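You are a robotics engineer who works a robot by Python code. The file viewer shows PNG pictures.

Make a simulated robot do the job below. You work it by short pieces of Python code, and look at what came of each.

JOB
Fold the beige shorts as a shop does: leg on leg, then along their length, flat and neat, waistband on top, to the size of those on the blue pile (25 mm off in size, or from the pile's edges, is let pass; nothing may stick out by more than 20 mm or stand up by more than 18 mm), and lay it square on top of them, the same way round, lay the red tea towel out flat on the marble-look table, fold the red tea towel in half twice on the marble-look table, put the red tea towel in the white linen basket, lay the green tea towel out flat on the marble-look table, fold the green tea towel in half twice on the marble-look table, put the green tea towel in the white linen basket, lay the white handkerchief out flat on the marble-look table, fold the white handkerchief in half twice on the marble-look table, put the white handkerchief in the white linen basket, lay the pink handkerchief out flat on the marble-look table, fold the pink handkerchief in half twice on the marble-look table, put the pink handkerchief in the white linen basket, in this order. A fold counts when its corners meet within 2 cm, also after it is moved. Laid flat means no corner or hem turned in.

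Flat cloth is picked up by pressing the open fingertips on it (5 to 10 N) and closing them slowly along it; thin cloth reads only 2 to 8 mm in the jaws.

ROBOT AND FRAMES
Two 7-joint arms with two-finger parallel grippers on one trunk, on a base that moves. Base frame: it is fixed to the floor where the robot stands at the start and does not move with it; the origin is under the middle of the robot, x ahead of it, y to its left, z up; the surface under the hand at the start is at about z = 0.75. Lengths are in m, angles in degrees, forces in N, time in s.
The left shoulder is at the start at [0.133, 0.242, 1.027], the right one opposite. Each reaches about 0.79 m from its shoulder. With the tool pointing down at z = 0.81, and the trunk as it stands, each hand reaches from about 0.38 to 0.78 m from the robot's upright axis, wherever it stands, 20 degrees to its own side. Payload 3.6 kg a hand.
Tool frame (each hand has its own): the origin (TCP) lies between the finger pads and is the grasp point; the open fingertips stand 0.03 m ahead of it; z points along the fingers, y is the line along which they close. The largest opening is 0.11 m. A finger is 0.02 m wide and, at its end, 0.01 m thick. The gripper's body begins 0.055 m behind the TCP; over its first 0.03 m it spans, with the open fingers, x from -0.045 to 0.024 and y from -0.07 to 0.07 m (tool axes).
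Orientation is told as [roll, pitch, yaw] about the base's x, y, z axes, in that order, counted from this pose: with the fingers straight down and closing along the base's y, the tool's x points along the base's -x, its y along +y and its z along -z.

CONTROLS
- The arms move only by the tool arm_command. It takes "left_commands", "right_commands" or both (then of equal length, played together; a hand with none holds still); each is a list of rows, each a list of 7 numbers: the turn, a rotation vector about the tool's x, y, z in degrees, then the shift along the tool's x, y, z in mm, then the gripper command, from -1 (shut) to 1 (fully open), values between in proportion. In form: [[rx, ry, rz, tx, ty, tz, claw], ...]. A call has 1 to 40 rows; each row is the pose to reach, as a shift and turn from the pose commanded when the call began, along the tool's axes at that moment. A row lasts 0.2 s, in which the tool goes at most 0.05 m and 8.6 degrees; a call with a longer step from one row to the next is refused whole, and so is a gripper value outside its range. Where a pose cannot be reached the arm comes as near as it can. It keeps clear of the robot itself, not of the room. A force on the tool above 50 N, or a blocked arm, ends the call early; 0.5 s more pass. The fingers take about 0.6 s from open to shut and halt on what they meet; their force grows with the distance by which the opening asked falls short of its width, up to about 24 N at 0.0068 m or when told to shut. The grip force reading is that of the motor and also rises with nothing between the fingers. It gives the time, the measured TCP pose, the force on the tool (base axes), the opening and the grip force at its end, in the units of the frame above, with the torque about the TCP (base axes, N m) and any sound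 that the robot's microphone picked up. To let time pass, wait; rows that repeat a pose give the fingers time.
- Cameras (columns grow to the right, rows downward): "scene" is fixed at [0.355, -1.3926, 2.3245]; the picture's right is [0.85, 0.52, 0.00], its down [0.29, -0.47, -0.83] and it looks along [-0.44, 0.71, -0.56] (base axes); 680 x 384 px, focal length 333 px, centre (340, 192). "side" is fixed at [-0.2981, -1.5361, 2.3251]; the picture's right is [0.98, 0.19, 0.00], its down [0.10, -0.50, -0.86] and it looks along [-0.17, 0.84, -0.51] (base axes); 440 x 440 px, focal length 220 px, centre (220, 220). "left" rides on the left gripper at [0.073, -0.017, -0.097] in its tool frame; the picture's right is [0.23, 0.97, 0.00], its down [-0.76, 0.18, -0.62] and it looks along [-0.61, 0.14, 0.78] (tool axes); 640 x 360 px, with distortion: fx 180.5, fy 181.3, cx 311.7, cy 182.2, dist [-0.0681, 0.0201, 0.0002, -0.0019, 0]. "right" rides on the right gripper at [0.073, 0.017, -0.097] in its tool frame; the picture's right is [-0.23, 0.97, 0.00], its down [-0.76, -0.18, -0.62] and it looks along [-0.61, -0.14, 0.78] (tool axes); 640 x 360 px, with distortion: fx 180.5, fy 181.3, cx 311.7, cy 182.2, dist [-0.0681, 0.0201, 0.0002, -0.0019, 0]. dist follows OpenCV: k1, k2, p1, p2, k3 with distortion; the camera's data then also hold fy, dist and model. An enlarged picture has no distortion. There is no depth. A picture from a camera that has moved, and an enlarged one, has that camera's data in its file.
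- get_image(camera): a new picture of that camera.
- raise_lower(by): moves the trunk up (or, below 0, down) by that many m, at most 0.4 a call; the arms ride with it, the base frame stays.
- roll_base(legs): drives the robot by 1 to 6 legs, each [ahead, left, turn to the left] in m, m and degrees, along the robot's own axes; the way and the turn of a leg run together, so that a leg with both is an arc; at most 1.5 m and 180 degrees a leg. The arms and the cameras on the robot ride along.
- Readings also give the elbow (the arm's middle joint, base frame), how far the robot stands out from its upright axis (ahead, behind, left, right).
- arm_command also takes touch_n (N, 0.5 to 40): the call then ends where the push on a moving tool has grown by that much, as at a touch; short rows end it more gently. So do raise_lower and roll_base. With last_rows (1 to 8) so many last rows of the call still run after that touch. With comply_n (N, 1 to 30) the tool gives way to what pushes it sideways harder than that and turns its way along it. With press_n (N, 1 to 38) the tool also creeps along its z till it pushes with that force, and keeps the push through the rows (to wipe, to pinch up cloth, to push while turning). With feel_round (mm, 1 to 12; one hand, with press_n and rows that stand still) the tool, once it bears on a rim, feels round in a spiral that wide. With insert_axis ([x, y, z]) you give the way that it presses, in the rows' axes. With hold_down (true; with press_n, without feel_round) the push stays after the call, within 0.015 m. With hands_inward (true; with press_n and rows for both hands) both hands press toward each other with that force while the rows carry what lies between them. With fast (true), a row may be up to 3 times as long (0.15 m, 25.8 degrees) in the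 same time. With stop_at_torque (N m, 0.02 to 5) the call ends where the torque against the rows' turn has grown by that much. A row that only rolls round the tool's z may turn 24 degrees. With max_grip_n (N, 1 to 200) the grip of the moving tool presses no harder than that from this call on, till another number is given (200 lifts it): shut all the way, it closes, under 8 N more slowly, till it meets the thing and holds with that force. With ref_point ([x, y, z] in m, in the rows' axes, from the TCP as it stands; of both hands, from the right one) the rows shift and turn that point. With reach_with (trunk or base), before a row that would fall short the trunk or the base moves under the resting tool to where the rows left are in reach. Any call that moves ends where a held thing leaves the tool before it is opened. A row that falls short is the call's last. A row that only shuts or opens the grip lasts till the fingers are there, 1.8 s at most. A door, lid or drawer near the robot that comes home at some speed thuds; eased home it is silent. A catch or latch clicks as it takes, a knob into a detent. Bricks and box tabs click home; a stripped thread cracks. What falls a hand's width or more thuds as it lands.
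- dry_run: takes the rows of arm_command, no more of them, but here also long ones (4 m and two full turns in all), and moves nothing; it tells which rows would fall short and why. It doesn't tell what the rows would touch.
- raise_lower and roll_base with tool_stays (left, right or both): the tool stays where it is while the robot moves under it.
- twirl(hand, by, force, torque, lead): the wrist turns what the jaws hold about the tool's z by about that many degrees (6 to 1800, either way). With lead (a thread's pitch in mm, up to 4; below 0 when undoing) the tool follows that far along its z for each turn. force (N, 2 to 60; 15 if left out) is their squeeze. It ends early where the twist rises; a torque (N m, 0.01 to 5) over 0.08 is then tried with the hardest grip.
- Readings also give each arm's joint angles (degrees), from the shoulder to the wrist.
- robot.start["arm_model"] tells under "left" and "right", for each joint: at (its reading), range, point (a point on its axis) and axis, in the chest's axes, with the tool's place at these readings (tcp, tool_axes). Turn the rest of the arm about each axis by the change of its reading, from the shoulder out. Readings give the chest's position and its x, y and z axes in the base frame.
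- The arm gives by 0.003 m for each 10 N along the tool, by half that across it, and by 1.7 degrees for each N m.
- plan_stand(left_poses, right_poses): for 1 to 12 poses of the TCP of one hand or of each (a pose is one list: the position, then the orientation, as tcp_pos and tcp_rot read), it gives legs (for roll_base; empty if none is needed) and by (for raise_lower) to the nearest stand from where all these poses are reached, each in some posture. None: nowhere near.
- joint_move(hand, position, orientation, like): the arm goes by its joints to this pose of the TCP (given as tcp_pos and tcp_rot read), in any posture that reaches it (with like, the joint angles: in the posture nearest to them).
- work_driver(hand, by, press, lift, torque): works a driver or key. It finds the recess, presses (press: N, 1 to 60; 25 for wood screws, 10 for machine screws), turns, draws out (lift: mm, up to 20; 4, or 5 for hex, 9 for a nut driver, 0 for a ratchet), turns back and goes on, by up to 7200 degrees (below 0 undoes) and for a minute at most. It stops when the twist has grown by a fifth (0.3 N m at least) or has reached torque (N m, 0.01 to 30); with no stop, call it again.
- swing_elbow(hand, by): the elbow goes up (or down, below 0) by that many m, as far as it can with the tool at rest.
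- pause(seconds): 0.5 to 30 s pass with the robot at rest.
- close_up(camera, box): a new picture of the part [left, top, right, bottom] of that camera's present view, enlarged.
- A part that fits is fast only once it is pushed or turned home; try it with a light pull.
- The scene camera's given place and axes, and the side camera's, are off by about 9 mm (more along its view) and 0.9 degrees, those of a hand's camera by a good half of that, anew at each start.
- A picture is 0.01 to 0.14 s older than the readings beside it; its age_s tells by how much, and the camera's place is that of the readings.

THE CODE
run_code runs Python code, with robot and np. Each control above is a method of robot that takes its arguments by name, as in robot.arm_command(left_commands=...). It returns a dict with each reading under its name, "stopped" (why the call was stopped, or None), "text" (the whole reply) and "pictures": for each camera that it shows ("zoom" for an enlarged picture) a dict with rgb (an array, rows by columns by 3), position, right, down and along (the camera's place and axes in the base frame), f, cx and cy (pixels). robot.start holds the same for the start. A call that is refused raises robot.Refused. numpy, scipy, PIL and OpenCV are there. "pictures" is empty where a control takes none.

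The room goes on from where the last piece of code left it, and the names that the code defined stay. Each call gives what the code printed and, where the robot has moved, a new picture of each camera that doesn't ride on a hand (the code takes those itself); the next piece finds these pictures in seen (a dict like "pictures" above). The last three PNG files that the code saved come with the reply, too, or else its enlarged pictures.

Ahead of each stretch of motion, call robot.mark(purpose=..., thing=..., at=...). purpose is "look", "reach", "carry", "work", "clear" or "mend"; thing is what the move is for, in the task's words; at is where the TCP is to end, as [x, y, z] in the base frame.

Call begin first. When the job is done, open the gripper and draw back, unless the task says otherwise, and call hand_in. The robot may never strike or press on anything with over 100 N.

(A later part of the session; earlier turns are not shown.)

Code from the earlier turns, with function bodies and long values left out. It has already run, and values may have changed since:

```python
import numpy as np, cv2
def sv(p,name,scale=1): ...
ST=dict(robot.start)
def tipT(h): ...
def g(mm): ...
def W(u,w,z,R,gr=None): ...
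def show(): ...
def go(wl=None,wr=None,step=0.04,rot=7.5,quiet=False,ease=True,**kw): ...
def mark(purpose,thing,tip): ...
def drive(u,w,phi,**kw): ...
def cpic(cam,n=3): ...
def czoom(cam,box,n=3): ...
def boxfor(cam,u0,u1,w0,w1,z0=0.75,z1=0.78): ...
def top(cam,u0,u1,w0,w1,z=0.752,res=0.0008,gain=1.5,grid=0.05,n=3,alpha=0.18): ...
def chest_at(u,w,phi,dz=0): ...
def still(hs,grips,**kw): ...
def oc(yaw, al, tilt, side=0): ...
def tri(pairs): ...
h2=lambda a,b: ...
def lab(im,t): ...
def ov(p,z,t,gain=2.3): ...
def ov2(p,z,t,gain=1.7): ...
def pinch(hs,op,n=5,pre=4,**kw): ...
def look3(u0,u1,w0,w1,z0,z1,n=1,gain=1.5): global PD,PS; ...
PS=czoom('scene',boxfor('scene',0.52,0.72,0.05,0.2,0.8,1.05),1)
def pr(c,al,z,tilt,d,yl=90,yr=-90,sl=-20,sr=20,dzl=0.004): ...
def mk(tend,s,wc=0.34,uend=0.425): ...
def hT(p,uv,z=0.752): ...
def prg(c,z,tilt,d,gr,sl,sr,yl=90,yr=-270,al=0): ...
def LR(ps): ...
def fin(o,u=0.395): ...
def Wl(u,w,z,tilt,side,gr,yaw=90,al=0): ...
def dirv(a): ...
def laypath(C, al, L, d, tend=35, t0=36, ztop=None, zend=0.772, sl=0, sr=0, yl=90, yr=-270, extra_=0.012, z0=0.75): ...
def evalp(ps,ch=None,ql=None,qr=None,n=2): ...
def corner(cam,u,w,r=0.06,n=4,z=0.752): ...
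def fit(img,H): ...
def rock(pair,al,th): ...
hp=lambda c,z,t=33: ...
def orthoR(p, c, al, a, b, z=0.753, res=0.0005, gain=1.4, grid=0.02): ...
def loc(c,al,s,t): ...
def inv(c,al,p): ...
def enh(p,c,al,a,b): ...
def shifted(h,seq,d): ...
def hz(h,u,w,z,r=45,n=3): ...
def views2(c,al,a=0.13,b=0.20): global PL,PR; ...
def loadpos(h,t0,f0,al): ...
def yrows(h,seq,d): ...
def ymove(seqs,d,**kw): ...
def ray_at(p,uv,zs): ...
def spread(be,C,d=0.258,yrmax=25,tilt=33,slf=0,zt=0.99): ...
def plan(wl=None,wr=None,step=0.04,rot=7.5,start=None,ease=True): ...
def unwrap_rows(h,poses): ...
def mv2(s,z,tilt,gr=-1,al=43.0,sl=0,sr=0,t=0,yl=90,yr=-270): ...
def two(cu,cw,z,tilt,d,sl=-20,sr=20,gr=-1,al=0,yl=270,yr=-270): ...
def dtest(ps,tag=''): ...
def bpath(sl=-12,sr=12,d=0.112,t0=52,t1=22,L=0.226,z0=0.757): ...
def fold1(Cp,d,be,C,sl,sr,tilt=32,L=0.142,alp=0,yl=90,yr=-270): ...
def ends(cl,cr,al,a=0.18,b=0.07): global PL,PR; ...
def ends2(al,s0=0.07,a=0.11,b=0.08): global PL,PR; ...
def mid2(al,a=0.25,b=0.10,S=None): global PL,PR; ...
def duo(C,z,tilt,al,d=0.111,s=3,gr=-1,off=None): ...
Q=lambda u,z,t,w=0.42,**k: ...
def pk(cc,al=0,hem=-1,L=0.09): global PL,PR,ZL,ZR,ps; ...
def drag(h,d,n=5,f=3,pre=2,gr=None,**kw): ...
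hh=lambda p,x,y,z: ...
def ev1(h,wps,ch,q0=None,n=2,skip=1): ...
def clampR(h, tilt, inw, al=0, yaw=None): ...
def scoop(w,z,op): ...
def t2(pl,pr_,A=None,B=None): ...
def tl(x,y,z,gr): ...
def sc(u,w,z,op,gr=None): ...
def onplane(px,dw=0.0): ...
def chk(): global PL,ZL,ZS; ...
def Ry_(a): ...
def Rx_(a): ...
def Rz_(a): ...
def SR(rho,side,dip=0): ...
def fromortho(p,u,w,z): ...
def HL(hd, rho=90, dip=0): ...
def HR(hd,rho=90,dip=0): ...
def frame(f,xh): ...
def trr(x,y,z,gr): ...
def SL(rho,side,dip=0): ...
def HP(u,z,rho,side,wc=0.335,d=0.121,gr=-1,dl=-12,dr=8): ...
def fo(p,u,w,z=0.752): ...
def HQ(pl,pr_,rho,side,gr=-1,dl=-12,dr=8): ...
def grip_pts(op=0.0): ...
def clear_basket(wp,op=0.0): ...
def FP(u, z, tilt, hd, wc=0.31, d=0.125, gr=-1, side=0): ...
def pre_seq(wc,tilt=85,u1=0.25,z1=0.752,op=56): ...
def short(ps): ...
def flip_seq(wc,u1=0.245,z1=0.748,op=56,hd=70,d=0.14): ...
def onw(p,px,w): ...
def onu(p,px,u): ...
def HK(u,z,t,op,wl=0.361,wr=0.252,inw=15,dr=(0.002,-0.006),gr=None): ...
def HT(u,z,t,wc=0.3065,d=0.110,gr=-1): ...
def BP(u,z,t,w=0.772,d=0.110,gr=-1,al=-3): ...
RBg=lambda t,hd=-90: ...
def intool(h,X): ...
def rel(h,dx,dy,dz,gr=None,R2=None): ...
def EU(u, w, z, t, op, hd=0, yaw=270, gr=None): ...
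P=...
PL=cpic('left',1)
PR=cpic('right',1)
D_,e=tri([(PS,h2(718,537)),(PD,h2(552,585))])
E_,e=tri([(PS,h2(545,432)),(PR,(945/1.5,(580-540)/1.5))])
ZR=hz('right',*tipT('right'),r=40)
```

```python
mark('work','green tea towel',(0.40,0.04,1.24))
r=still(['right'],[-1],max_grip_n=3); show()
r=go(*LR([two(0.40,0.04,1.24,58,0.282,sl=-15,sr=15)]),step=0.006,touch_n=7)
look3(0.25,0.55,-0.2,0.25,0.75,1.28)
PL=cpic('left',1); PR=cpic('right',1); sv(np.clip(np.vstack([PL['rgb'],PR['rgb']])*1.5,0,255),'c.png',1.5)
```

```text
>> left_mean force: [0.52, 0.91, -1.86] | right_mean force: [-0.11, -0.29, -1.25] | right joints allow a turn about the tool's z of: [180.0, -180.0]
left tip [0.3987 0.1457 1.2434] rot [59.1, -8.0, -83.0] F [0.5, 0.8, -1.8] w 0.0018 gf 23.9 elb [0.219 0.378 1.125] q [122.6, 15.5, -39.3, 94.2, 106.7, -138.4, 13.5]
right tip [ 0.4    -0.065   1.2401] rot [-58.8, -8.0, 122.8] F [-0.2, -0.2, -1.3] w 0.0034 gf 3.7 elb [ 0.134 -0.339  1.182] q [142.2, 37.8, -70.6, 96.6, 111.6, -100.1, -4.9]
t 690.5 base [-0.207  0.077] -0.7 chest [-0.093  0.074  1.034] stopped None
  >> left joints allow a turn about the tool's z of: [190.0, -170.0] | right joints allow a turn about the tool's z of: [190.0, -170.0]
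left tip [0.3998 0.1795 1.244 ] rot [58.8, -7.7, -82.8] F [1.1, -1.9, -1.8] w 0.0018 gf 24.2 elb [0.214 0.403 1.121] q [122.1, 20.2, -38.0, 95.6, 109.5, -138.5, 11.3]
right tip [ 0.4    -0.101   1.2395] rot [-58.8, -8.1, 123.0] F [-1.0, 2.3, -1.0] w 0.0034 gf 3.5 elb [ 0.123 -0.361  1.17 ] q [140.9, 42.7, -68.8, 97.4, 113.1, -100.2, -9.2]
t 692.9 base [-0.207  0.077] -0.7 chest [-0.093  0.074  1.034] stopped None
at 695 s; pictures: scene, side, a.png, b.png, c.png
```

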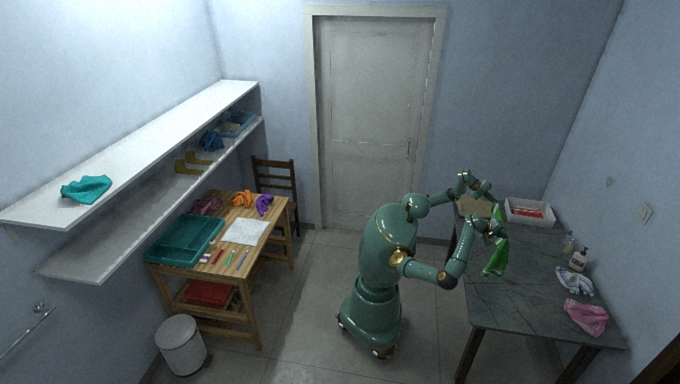

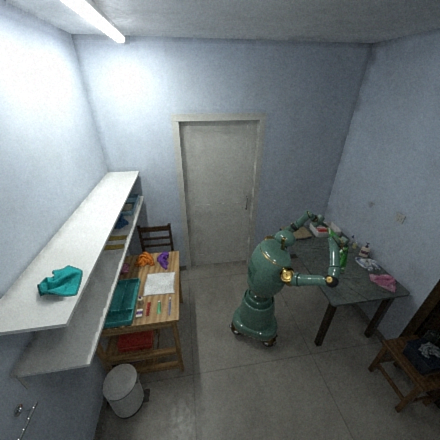

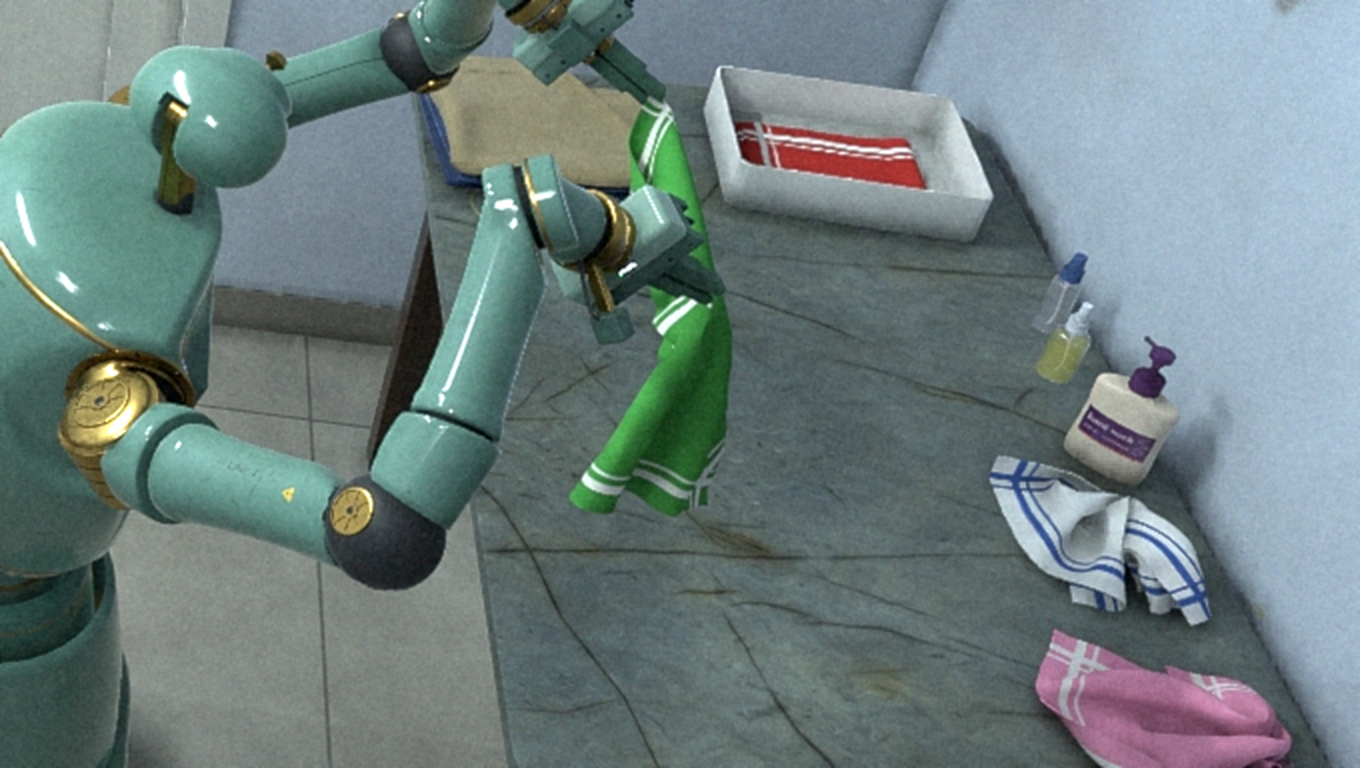

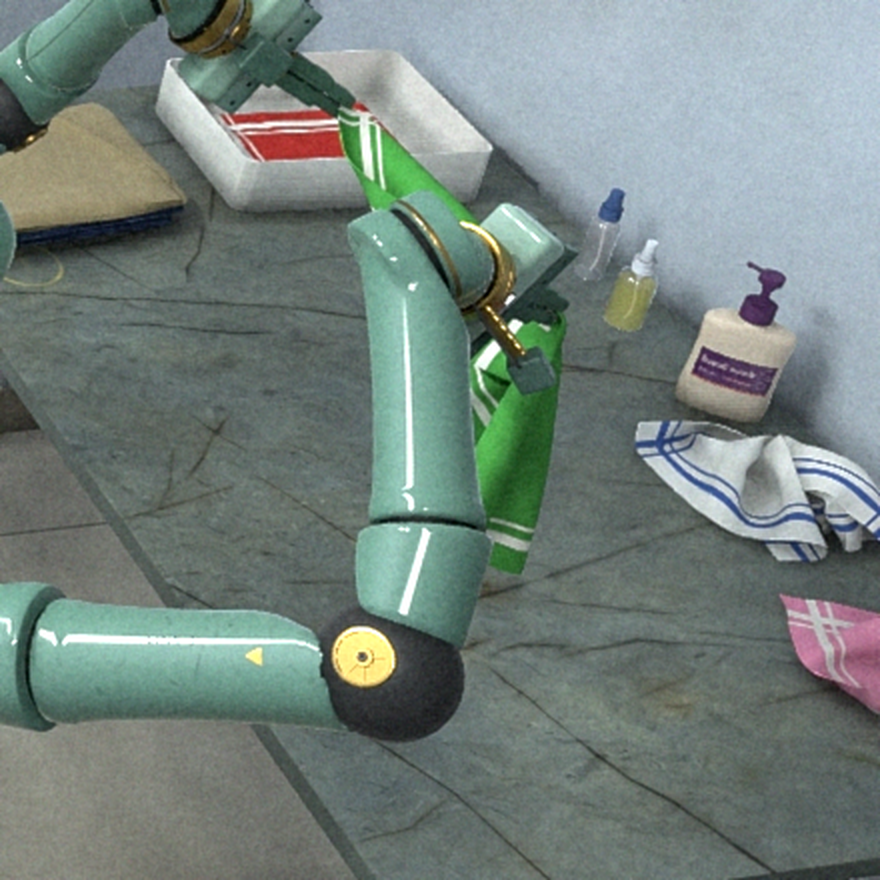

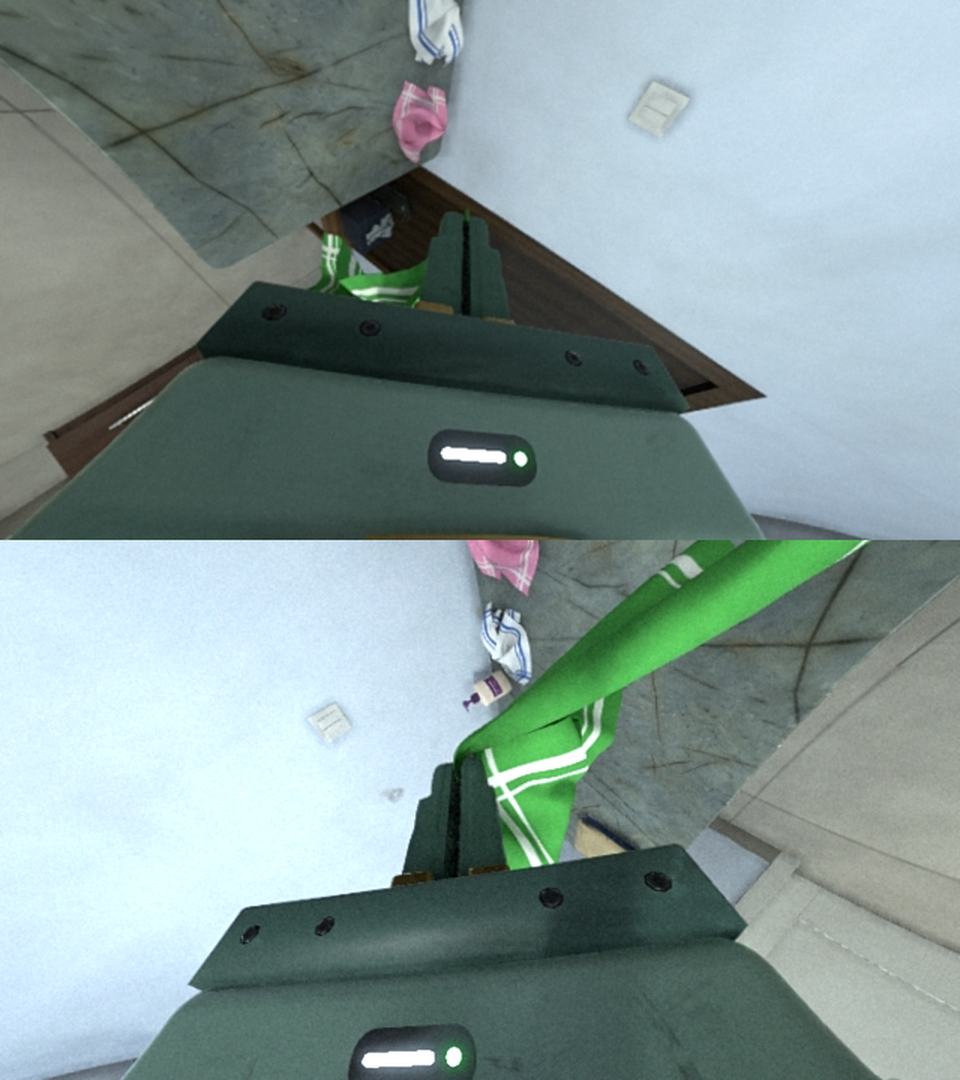

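```python
r=go(*LR([two(0.40,0.04,1.24,58,0.297,sl=-15,sr=15)]),step=0.003,touch_n=6)
look3(0.25,0.55,-0.2,0.25,0.75,1.28)
PL=cpic('left',1); PR=cpic('right',1); sv(np.clip(np.vstack([PL['rgb'],PR['rgb']])*1.5,0,255),'b.png',1.5)
```

```text
>> left joints allow a turn about the tool's z of: [190.0, -170.0] | right joints allow a turn about the tool's z of: [190.0, -170.0]
left tip [0.3999 0.1881 1.2429] rot [58.9, -7.8, -82.8] F [1.7, -2.9, -1.8] w 0.0018 gf 24.1 elb [0.214 0.407 1.116] q [121.2, 20.8, -36.6, 96.3, 110.1, -139.7, 11.1]
right tip [ 0.4003 -0.107   1.2403] rot [-58.8, -7.7, 122.7] F [-1.1, 3.4, -1.3] w 0.0029 gf 2.3 elb [ 0.122 -0.364  1.169] q [141.0, 43.2, -68.8, 97.1, 113.4, -100.7, -9.8]
t 696.5 base [-0.207  0.077] -0.7 chest [-0.093  0.074  1.034] stopped None
at 699 s; pictures: scene, side, a.png, b.png
```

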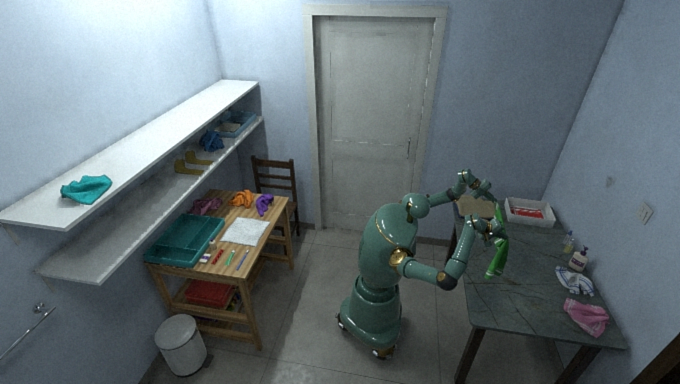

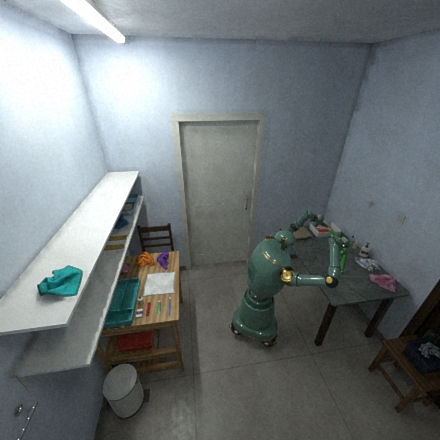

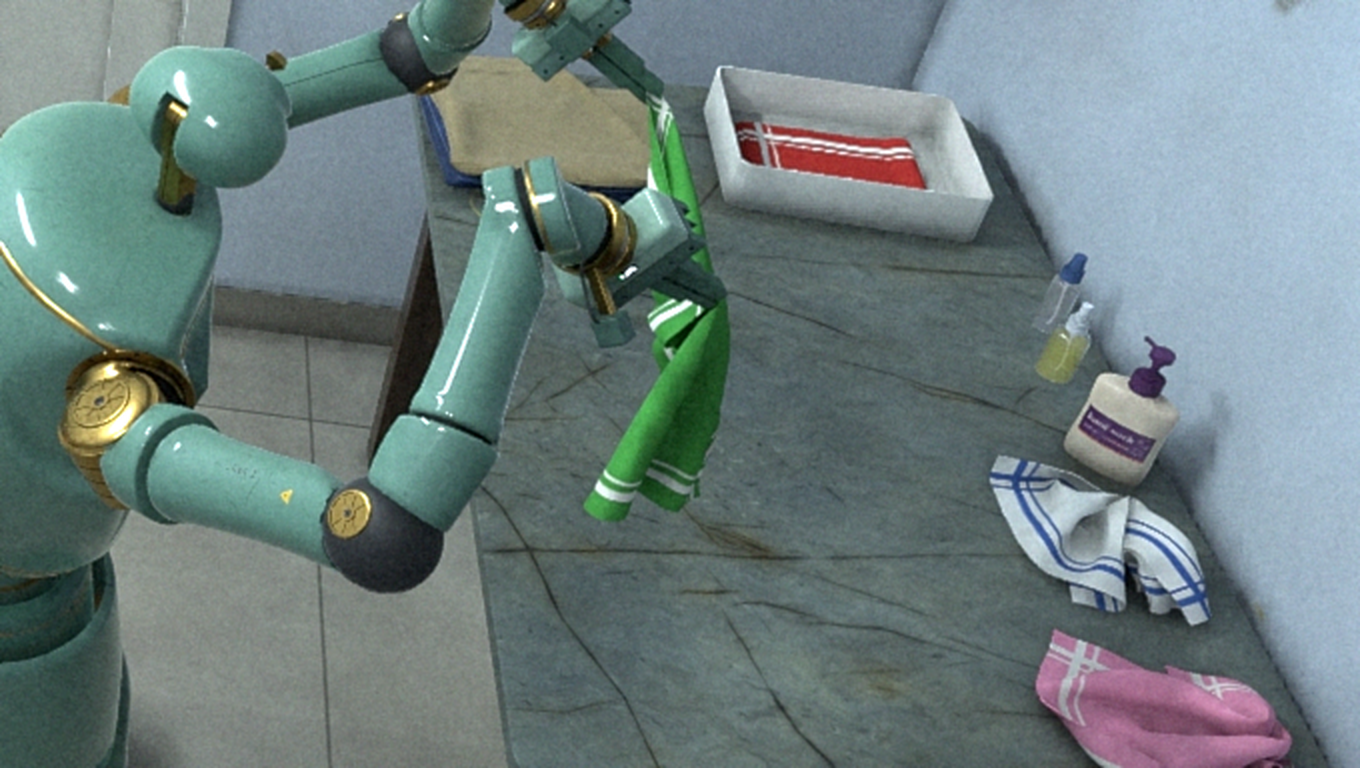

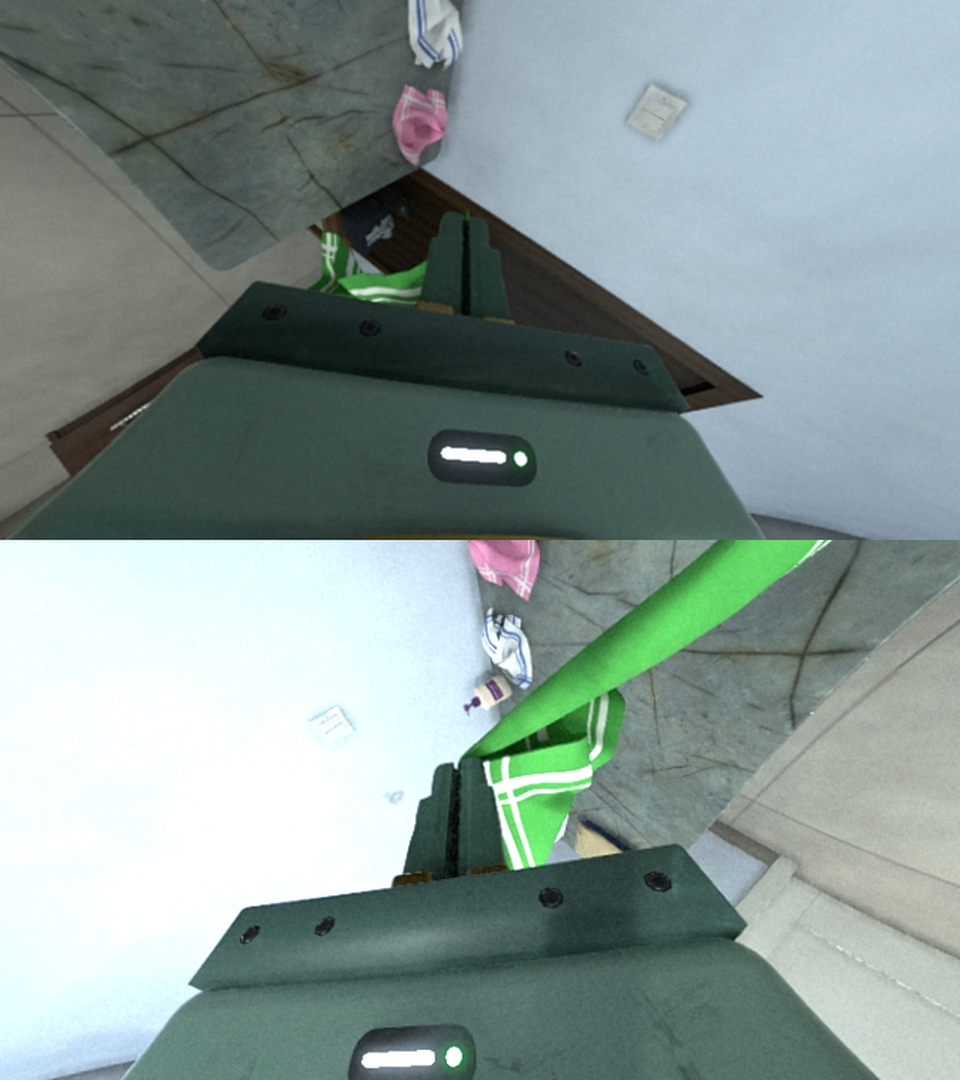

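```python
ZR=hz('right',*tipT('right'),r=40); sv(np.clip(ZR['rgb']*1.6,0,255),'a.png',2)
c=tipT('right'); ps=czoom('scene',boxfor('scene',c[0]-0.06,c[0]+0.06,c[1]-0.05,c[1]+0.1,c[2]-0.06,c[2]+0.03),3); sv(np.clip(ps['rgb']*1.7,0,255),'b.png',2)
```

```text
at 699 s; pictures: a.png, b.png
```

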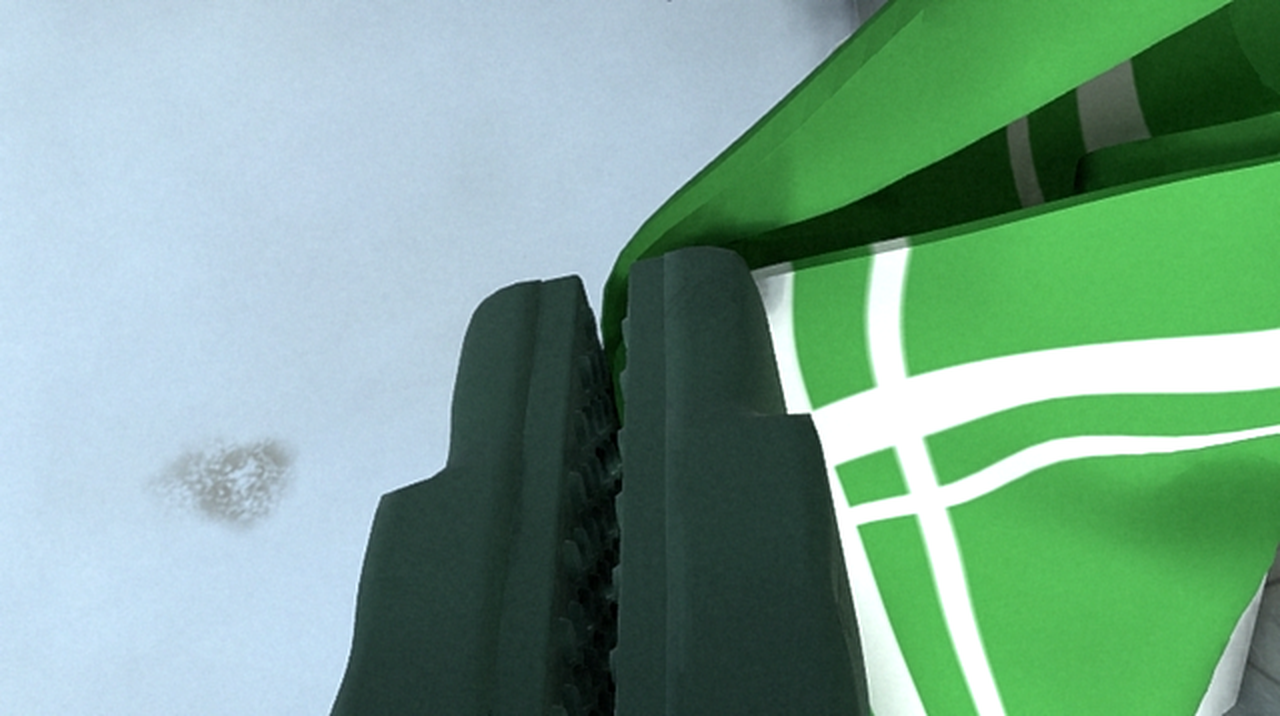

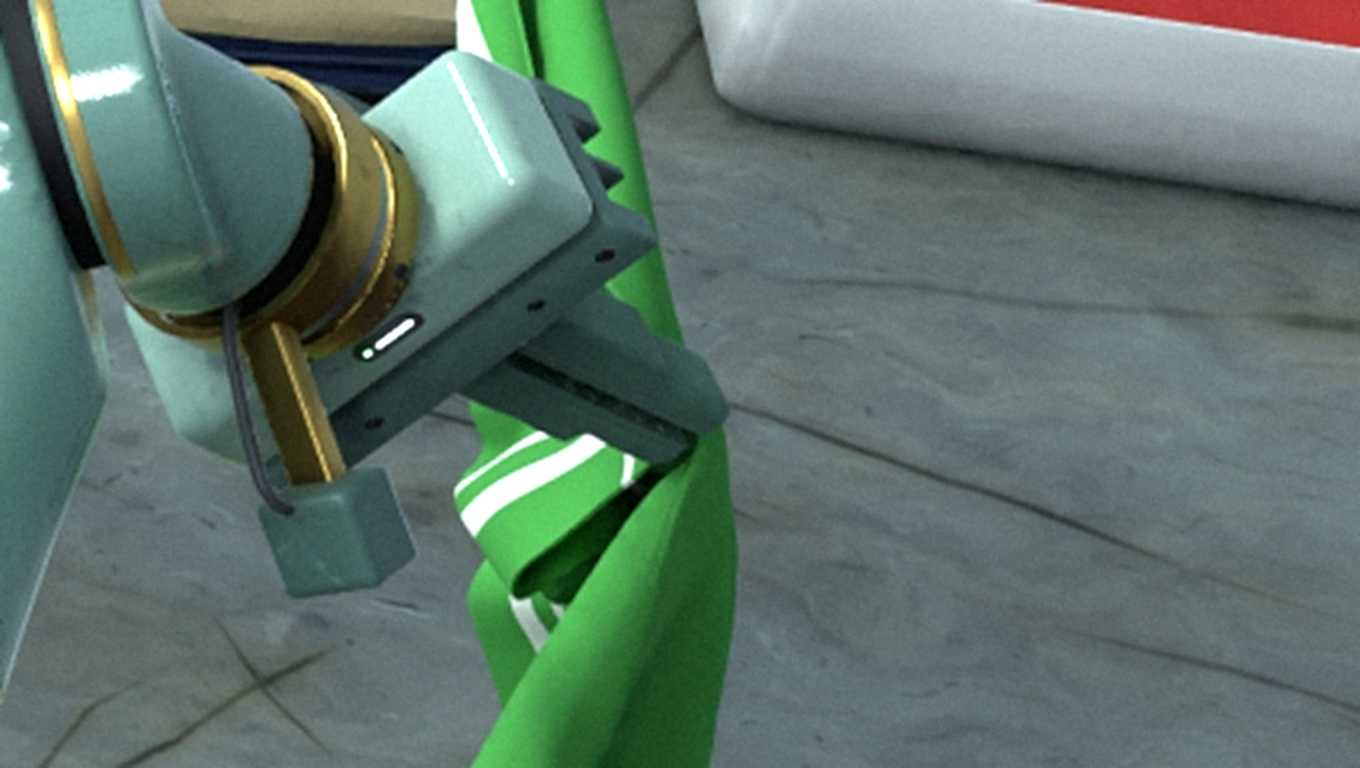

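```python
r=go(None,[W(0.40,-0.112,1.24,oc(-270,0,58,-5),-1)],step=0.003,rot=3,touch_n=5)
ZR=hz('right',*tipT('right'),r=60); sv(np.clip(ZR['rgb']*1.6,0,255),'b.png',2)
PS=czoom('scene',boxfor('scene',0.25,0.55,-0.2,0.25,0.75,1.28),1); sv(np.clip(PS['rgb']*1.5,0,255),'a.png',2)
```

```text
>> right joints allow a turn about the tool's z of: [170.0, -200.0]
left tip [0.4003 0.1896 1.2428] rot [59.0, -8.2, -82.6] F [0.9, 0.5, -2.1] w 0.0018 gf 24.7 elb [0.215 0.408 1.115] q [121.0, 20.9, -36.4, 96.4, 109.8, -139.5, 11.3]
right tip [ 0.4    -0.1129  1.24  ] rot [-58.5, 2.5, 105.4] F [-0.1, 0.1, -1.1] w 0.0021 gf 2.5 elb [ 0.118 -0.326  1.213] q [150.5, 35.4, -81.1, 96.3, 113.2, -116.3, 8.4]
t 701.2 base [-0.207  0.077] -0.7 chest [-0.093  0.075  1.034] stopped None
at 704 s; pictures: scene, side, b.png, a.png
```

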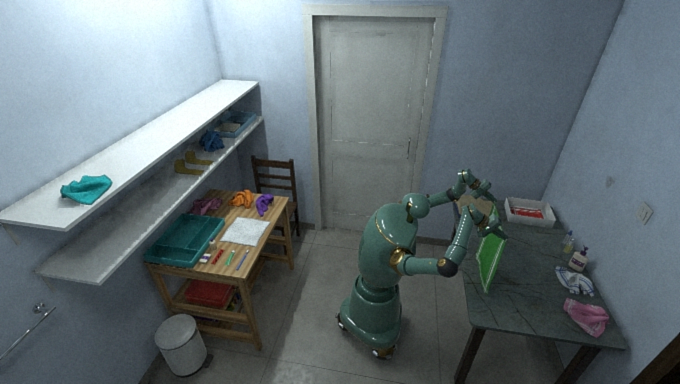

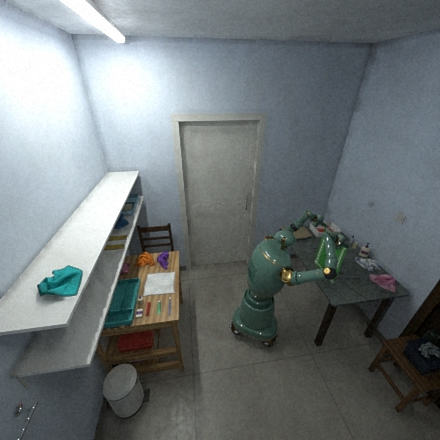

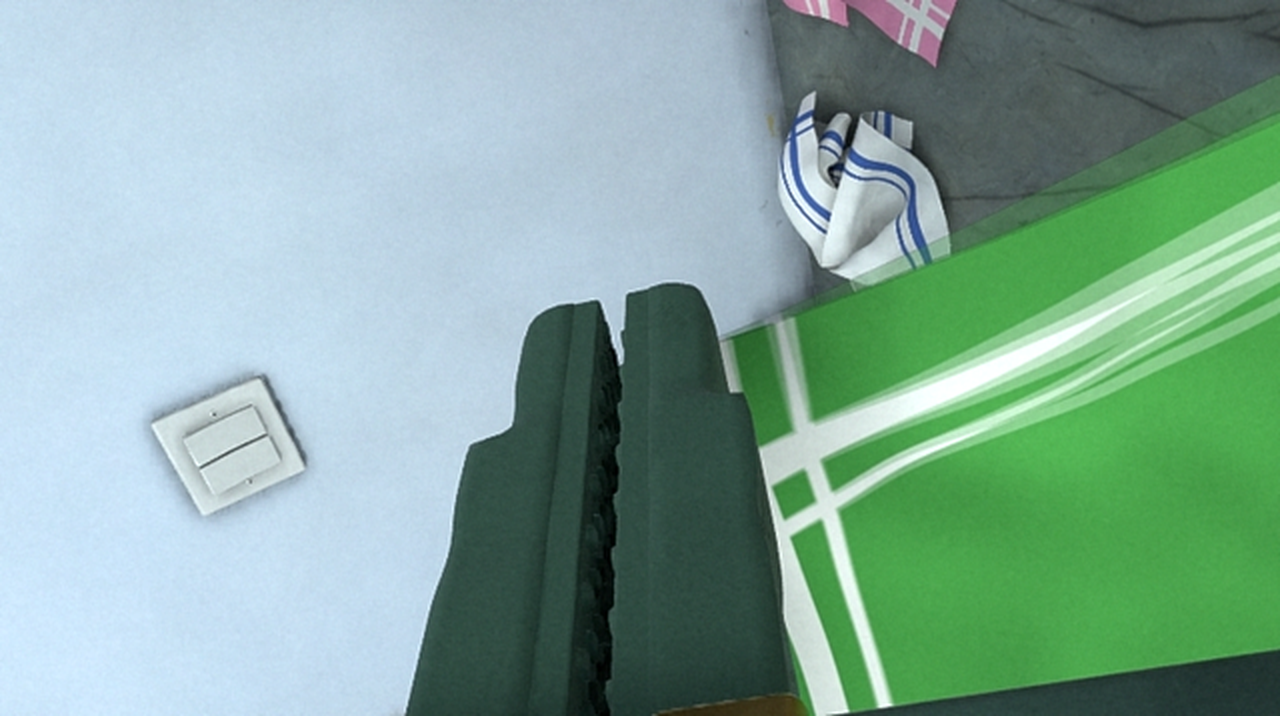

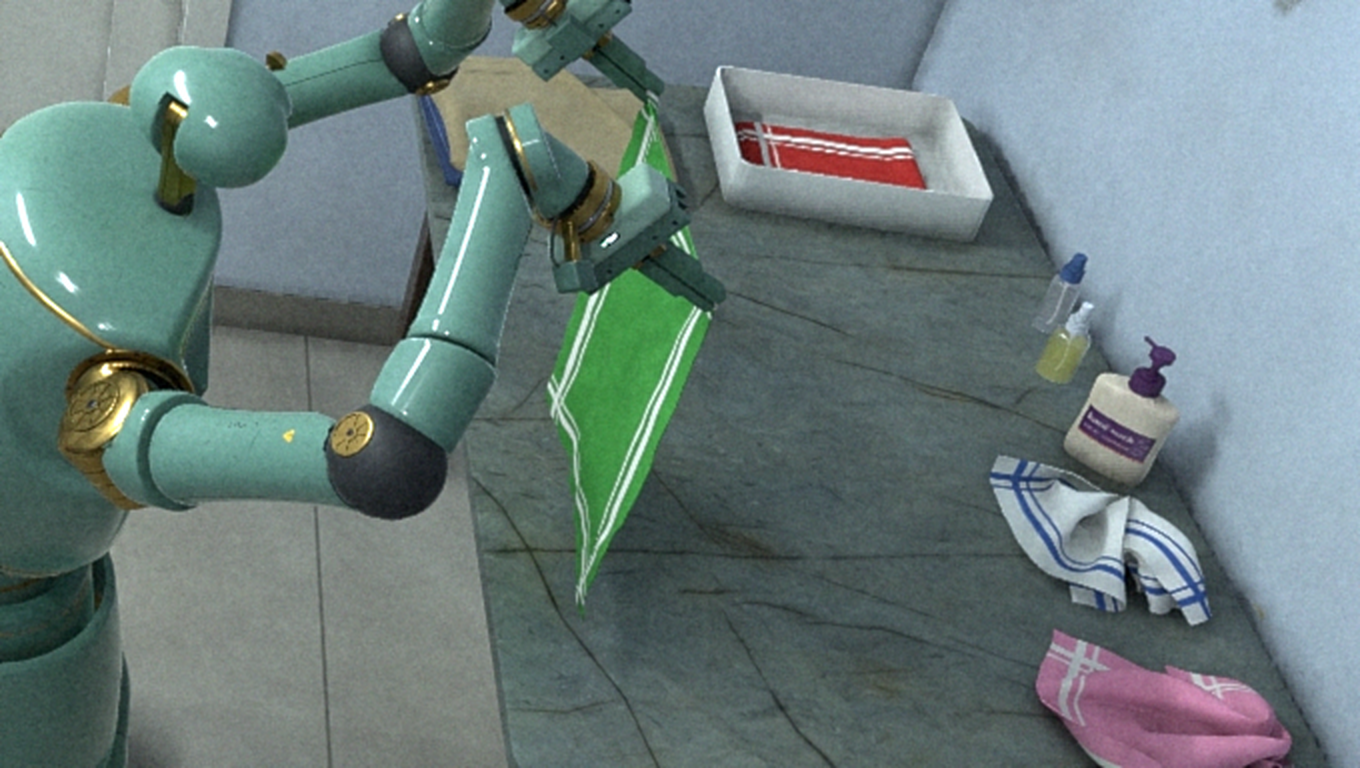

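```python
r=still(['right'],[-1],max_grip_n=200); print(ST['right_grip_width'],ST['right_gripper_force'])
c=0.27; dG=0.297
def G2(u,z,t,c=c,d=dG,gr=-1,sl=-8,sr=5): return two(u,c,z,t,d,sl=sl,sr=sr,gr=gr)
P=[G2(0.31,1.22,48),G2(0.283,1.12,34),G2(0.283,0.97,18),G2(0.31,0.925,14),G2(0.37,0.91,10),G2(0.44,0.87,6),G2(0.488,0.80,0)]
print(evalp(P,ch=chest_at(-0.19,c,0),n=2))
ch=chest_at(0.08,c,0)
print(evalp([G2(0.758,0.80,0),G2(0.762,0.765,-3),G2(0.785,0.765,0,gr=g(15)),G2(0.785,0.82,10,gr=g(15))],ch=ch,n=2))
```

```text
>> left_mean force: [0.63, 0.7, -2.0] | right_mean force: [-0.14, -0.09, -1.13] | right joints allow a turn about the tool's z of: [170.0, -200.0]
0.0017 24.1
 l e0.000/0 marg [28, 42, 81, 17, 15, 23, 135] minelbz 0.97 r e0.000/0 marg [15, 44, 61, 17, 19, 40, 144] minelbz 1.01 gap 0.319
 l e0.000/0 marg [67, 33, 99, 43, 46, 26, 149] minelbz 0.94 r e0.000/0 marg [39, 37, 60, 42, 39, 55, 144] minelbz 1.00 gap 0.319
at 707 s; pictures: scene, side
```

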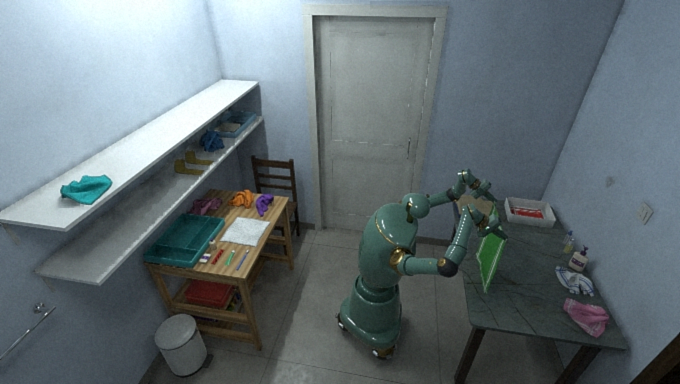

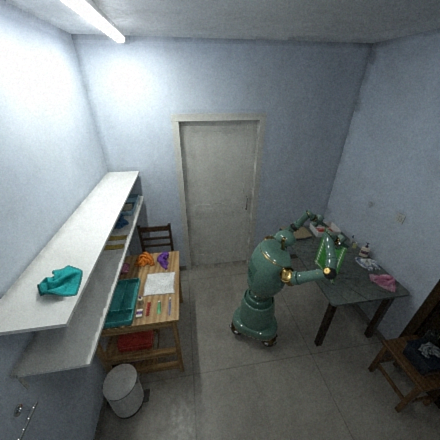

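```python
mark('carry','green tea towel',(0.49,0.27,0.80))
drive(-0.2,c,0)
P=[G2(0.30,1.235,46),G2(0.268,1.205,40),G2(0.268,1.12,30),G2(0.283,0.97,18),G2(0.31,0.925,14),G2(0.37,0.91,10),G2(0.44,0.87,6),G2(0.482,0.80,0)]
r=dtest(P)
if 'every row' in r['text']:
    r=go(*LR(P),step=0.03)
    look3(0.2,0.6,0.05,0.5,0.5,0.85)
```

```text
left tip [0.4069 0.3883 1.2433] rot [59.0, -8.1, -82.0] F [0.4, 0.6, -2.0] w 0.0018 gf 24.1 elb [0.218 0.606 1.116] q [121.1, 20.9, -36.4, 96.3, 109.9, -139.6, 11.3]
right tip [0.4099 0.0869 1.2393] rot [-58.5, 2.4, 106.1] F [0.1, -0.4, -1.0] w 0.0017 gf 23.4 elb [ 0.131 -0.129  1.213] q [150.5, 35.4, -81.2, 96.4, 113.2, -116.3, 8.5]
t 708.7 base [-0.197  0.27 ] -0.3 chest [-0.085  0.269  1.034] stopped None
 18 every row is in reach
  >> left joints allow a turn about the tool's z of: [160.0, -210.0] | right joints allow a turn about the tool's z of: [210.0, -160.0]
left tip [0.4825 0.4199 0.8039] rot [0.1, -8.1, -69.8] F [-0.5, -0.1, -0.7] w 0.0018 gf 24.0 elb [0.232 0.587 0.969] q [94.8, 18.7, -61.4, 58.8, 114.4, -121.7, -12.6]
right tip [0.482  0.1222 0.8   ] rot [0.0, -4.8, 110.0] F [-0.4, 0.2, -0.8] w 0.0017 gf 23.6 elb [ 0.236 -0.05   1.01 ] q [104.5, 19.7, -83.3, 58.0, 122.7, -108.9, -17.0]
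t 715.1 base [-0.197  0.27 ] -0.2 chest [-0.085  0.27   1.033] stopped None
at 716 s; pictures: scene, side, a.png, b.png
```

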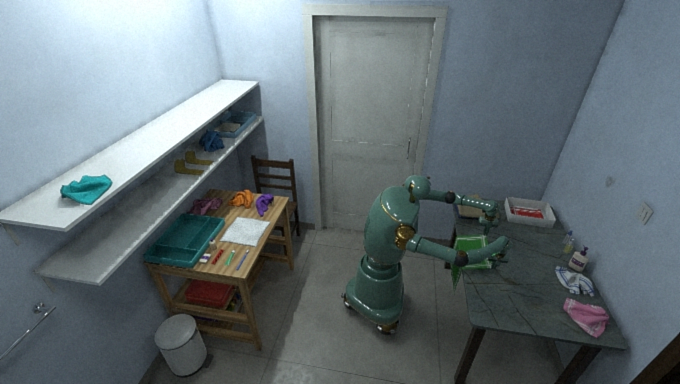

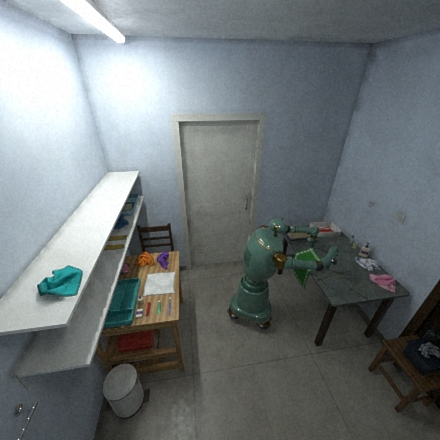

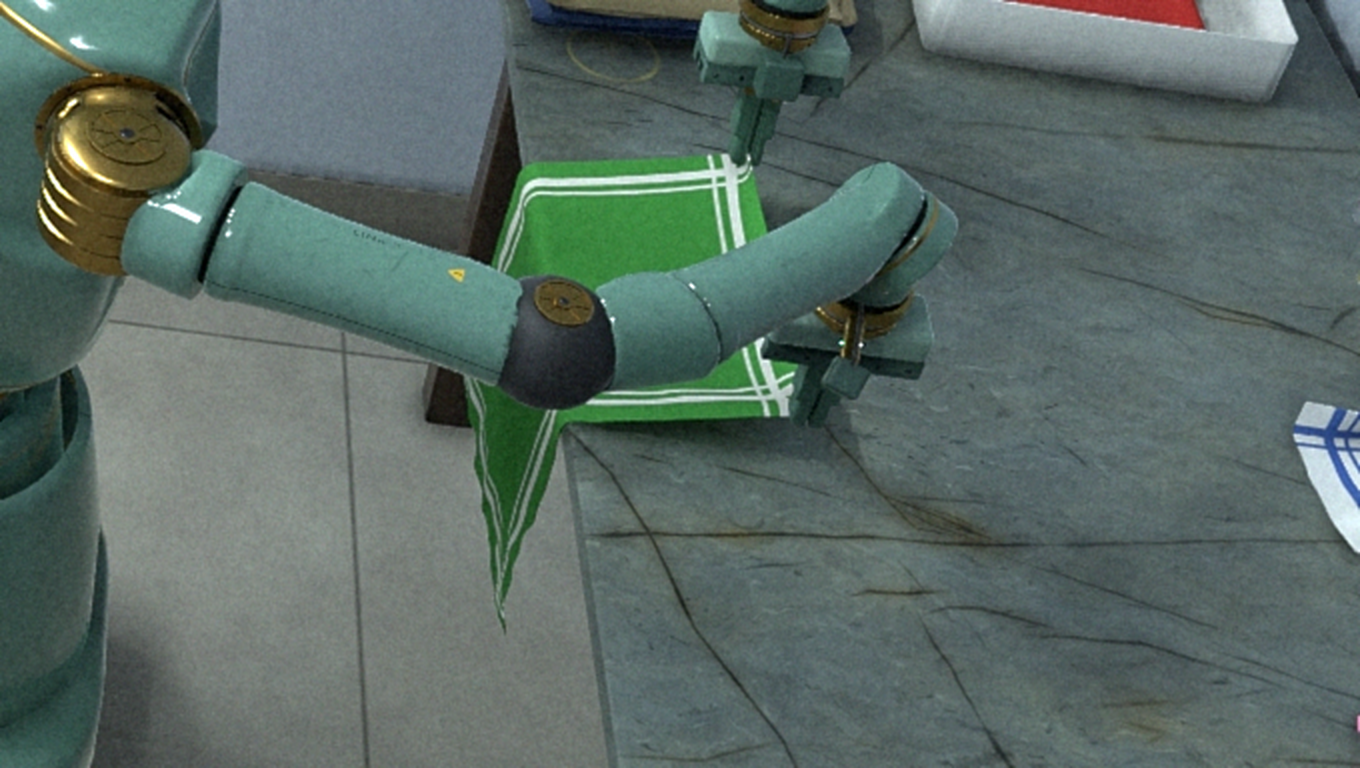

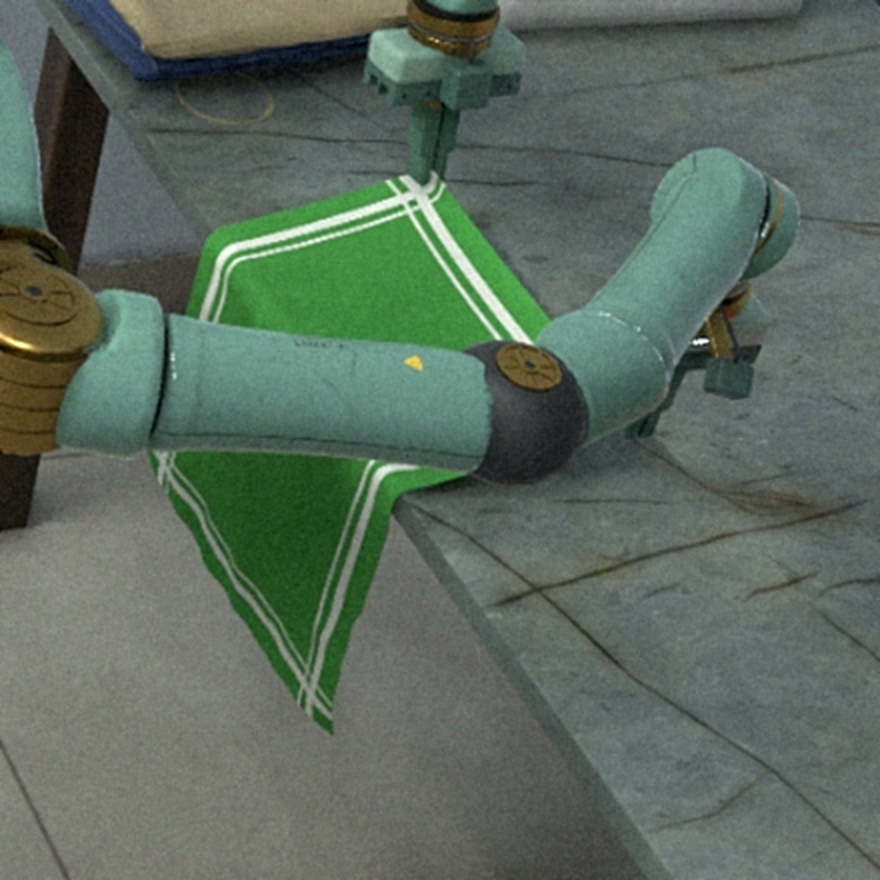

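```python
X,e=tri([(PS,h2(503,632)),(PD,h2(332,735))]); print(X,e,'len',0.752-X[2]+np.hypot(0.482-0.312,0.048))
mark('work','green tea towel',(0.745,0.27,0.80))
drive(0.062,c,0)
sv(top('scene',0.26,0.84,0.05,0.5,res=0.0007,gain=1.5),'a.png',1.2)
PL=cpic('left',2); PR=cpic('right',2)
sv(np.clip(np.vstack([PL['rgb'],PR['rgb']])*1.5,0,255),'b.png',1.5)
```

```text
[0.314  0.1225 0.4931] [0.1 0.1] len 0.43554653973401236
left tip [0.7423 0.4253 0.804 ] rot [0.1, -8.1, -69.3] F [-0.6, 0.0, -0.8] w 0.0018 gf 23.8 elb [0.49  0.591 0.969] q [94.8, 18.7, -61.4, 58.8, 114.4, -121.7, -12.6]
right tip [0.7436 0.128  0.8005] rot [-0.1, -4.8, 110.4] F [-0.1, 0.2, -1.0] w 0.0017 gf 23.8 elb [ 0.499 -0.047  1.01 ] q [104.6, 19.8, -83.3, 58.1, 122.8, -108.9, -17.0]
t 722.6 base [0.064 0.27 ] 0.5 chest [0.176 0.271 1.033] stopped None
at 723 s; pictures: scene, side, a.png, b.png
```

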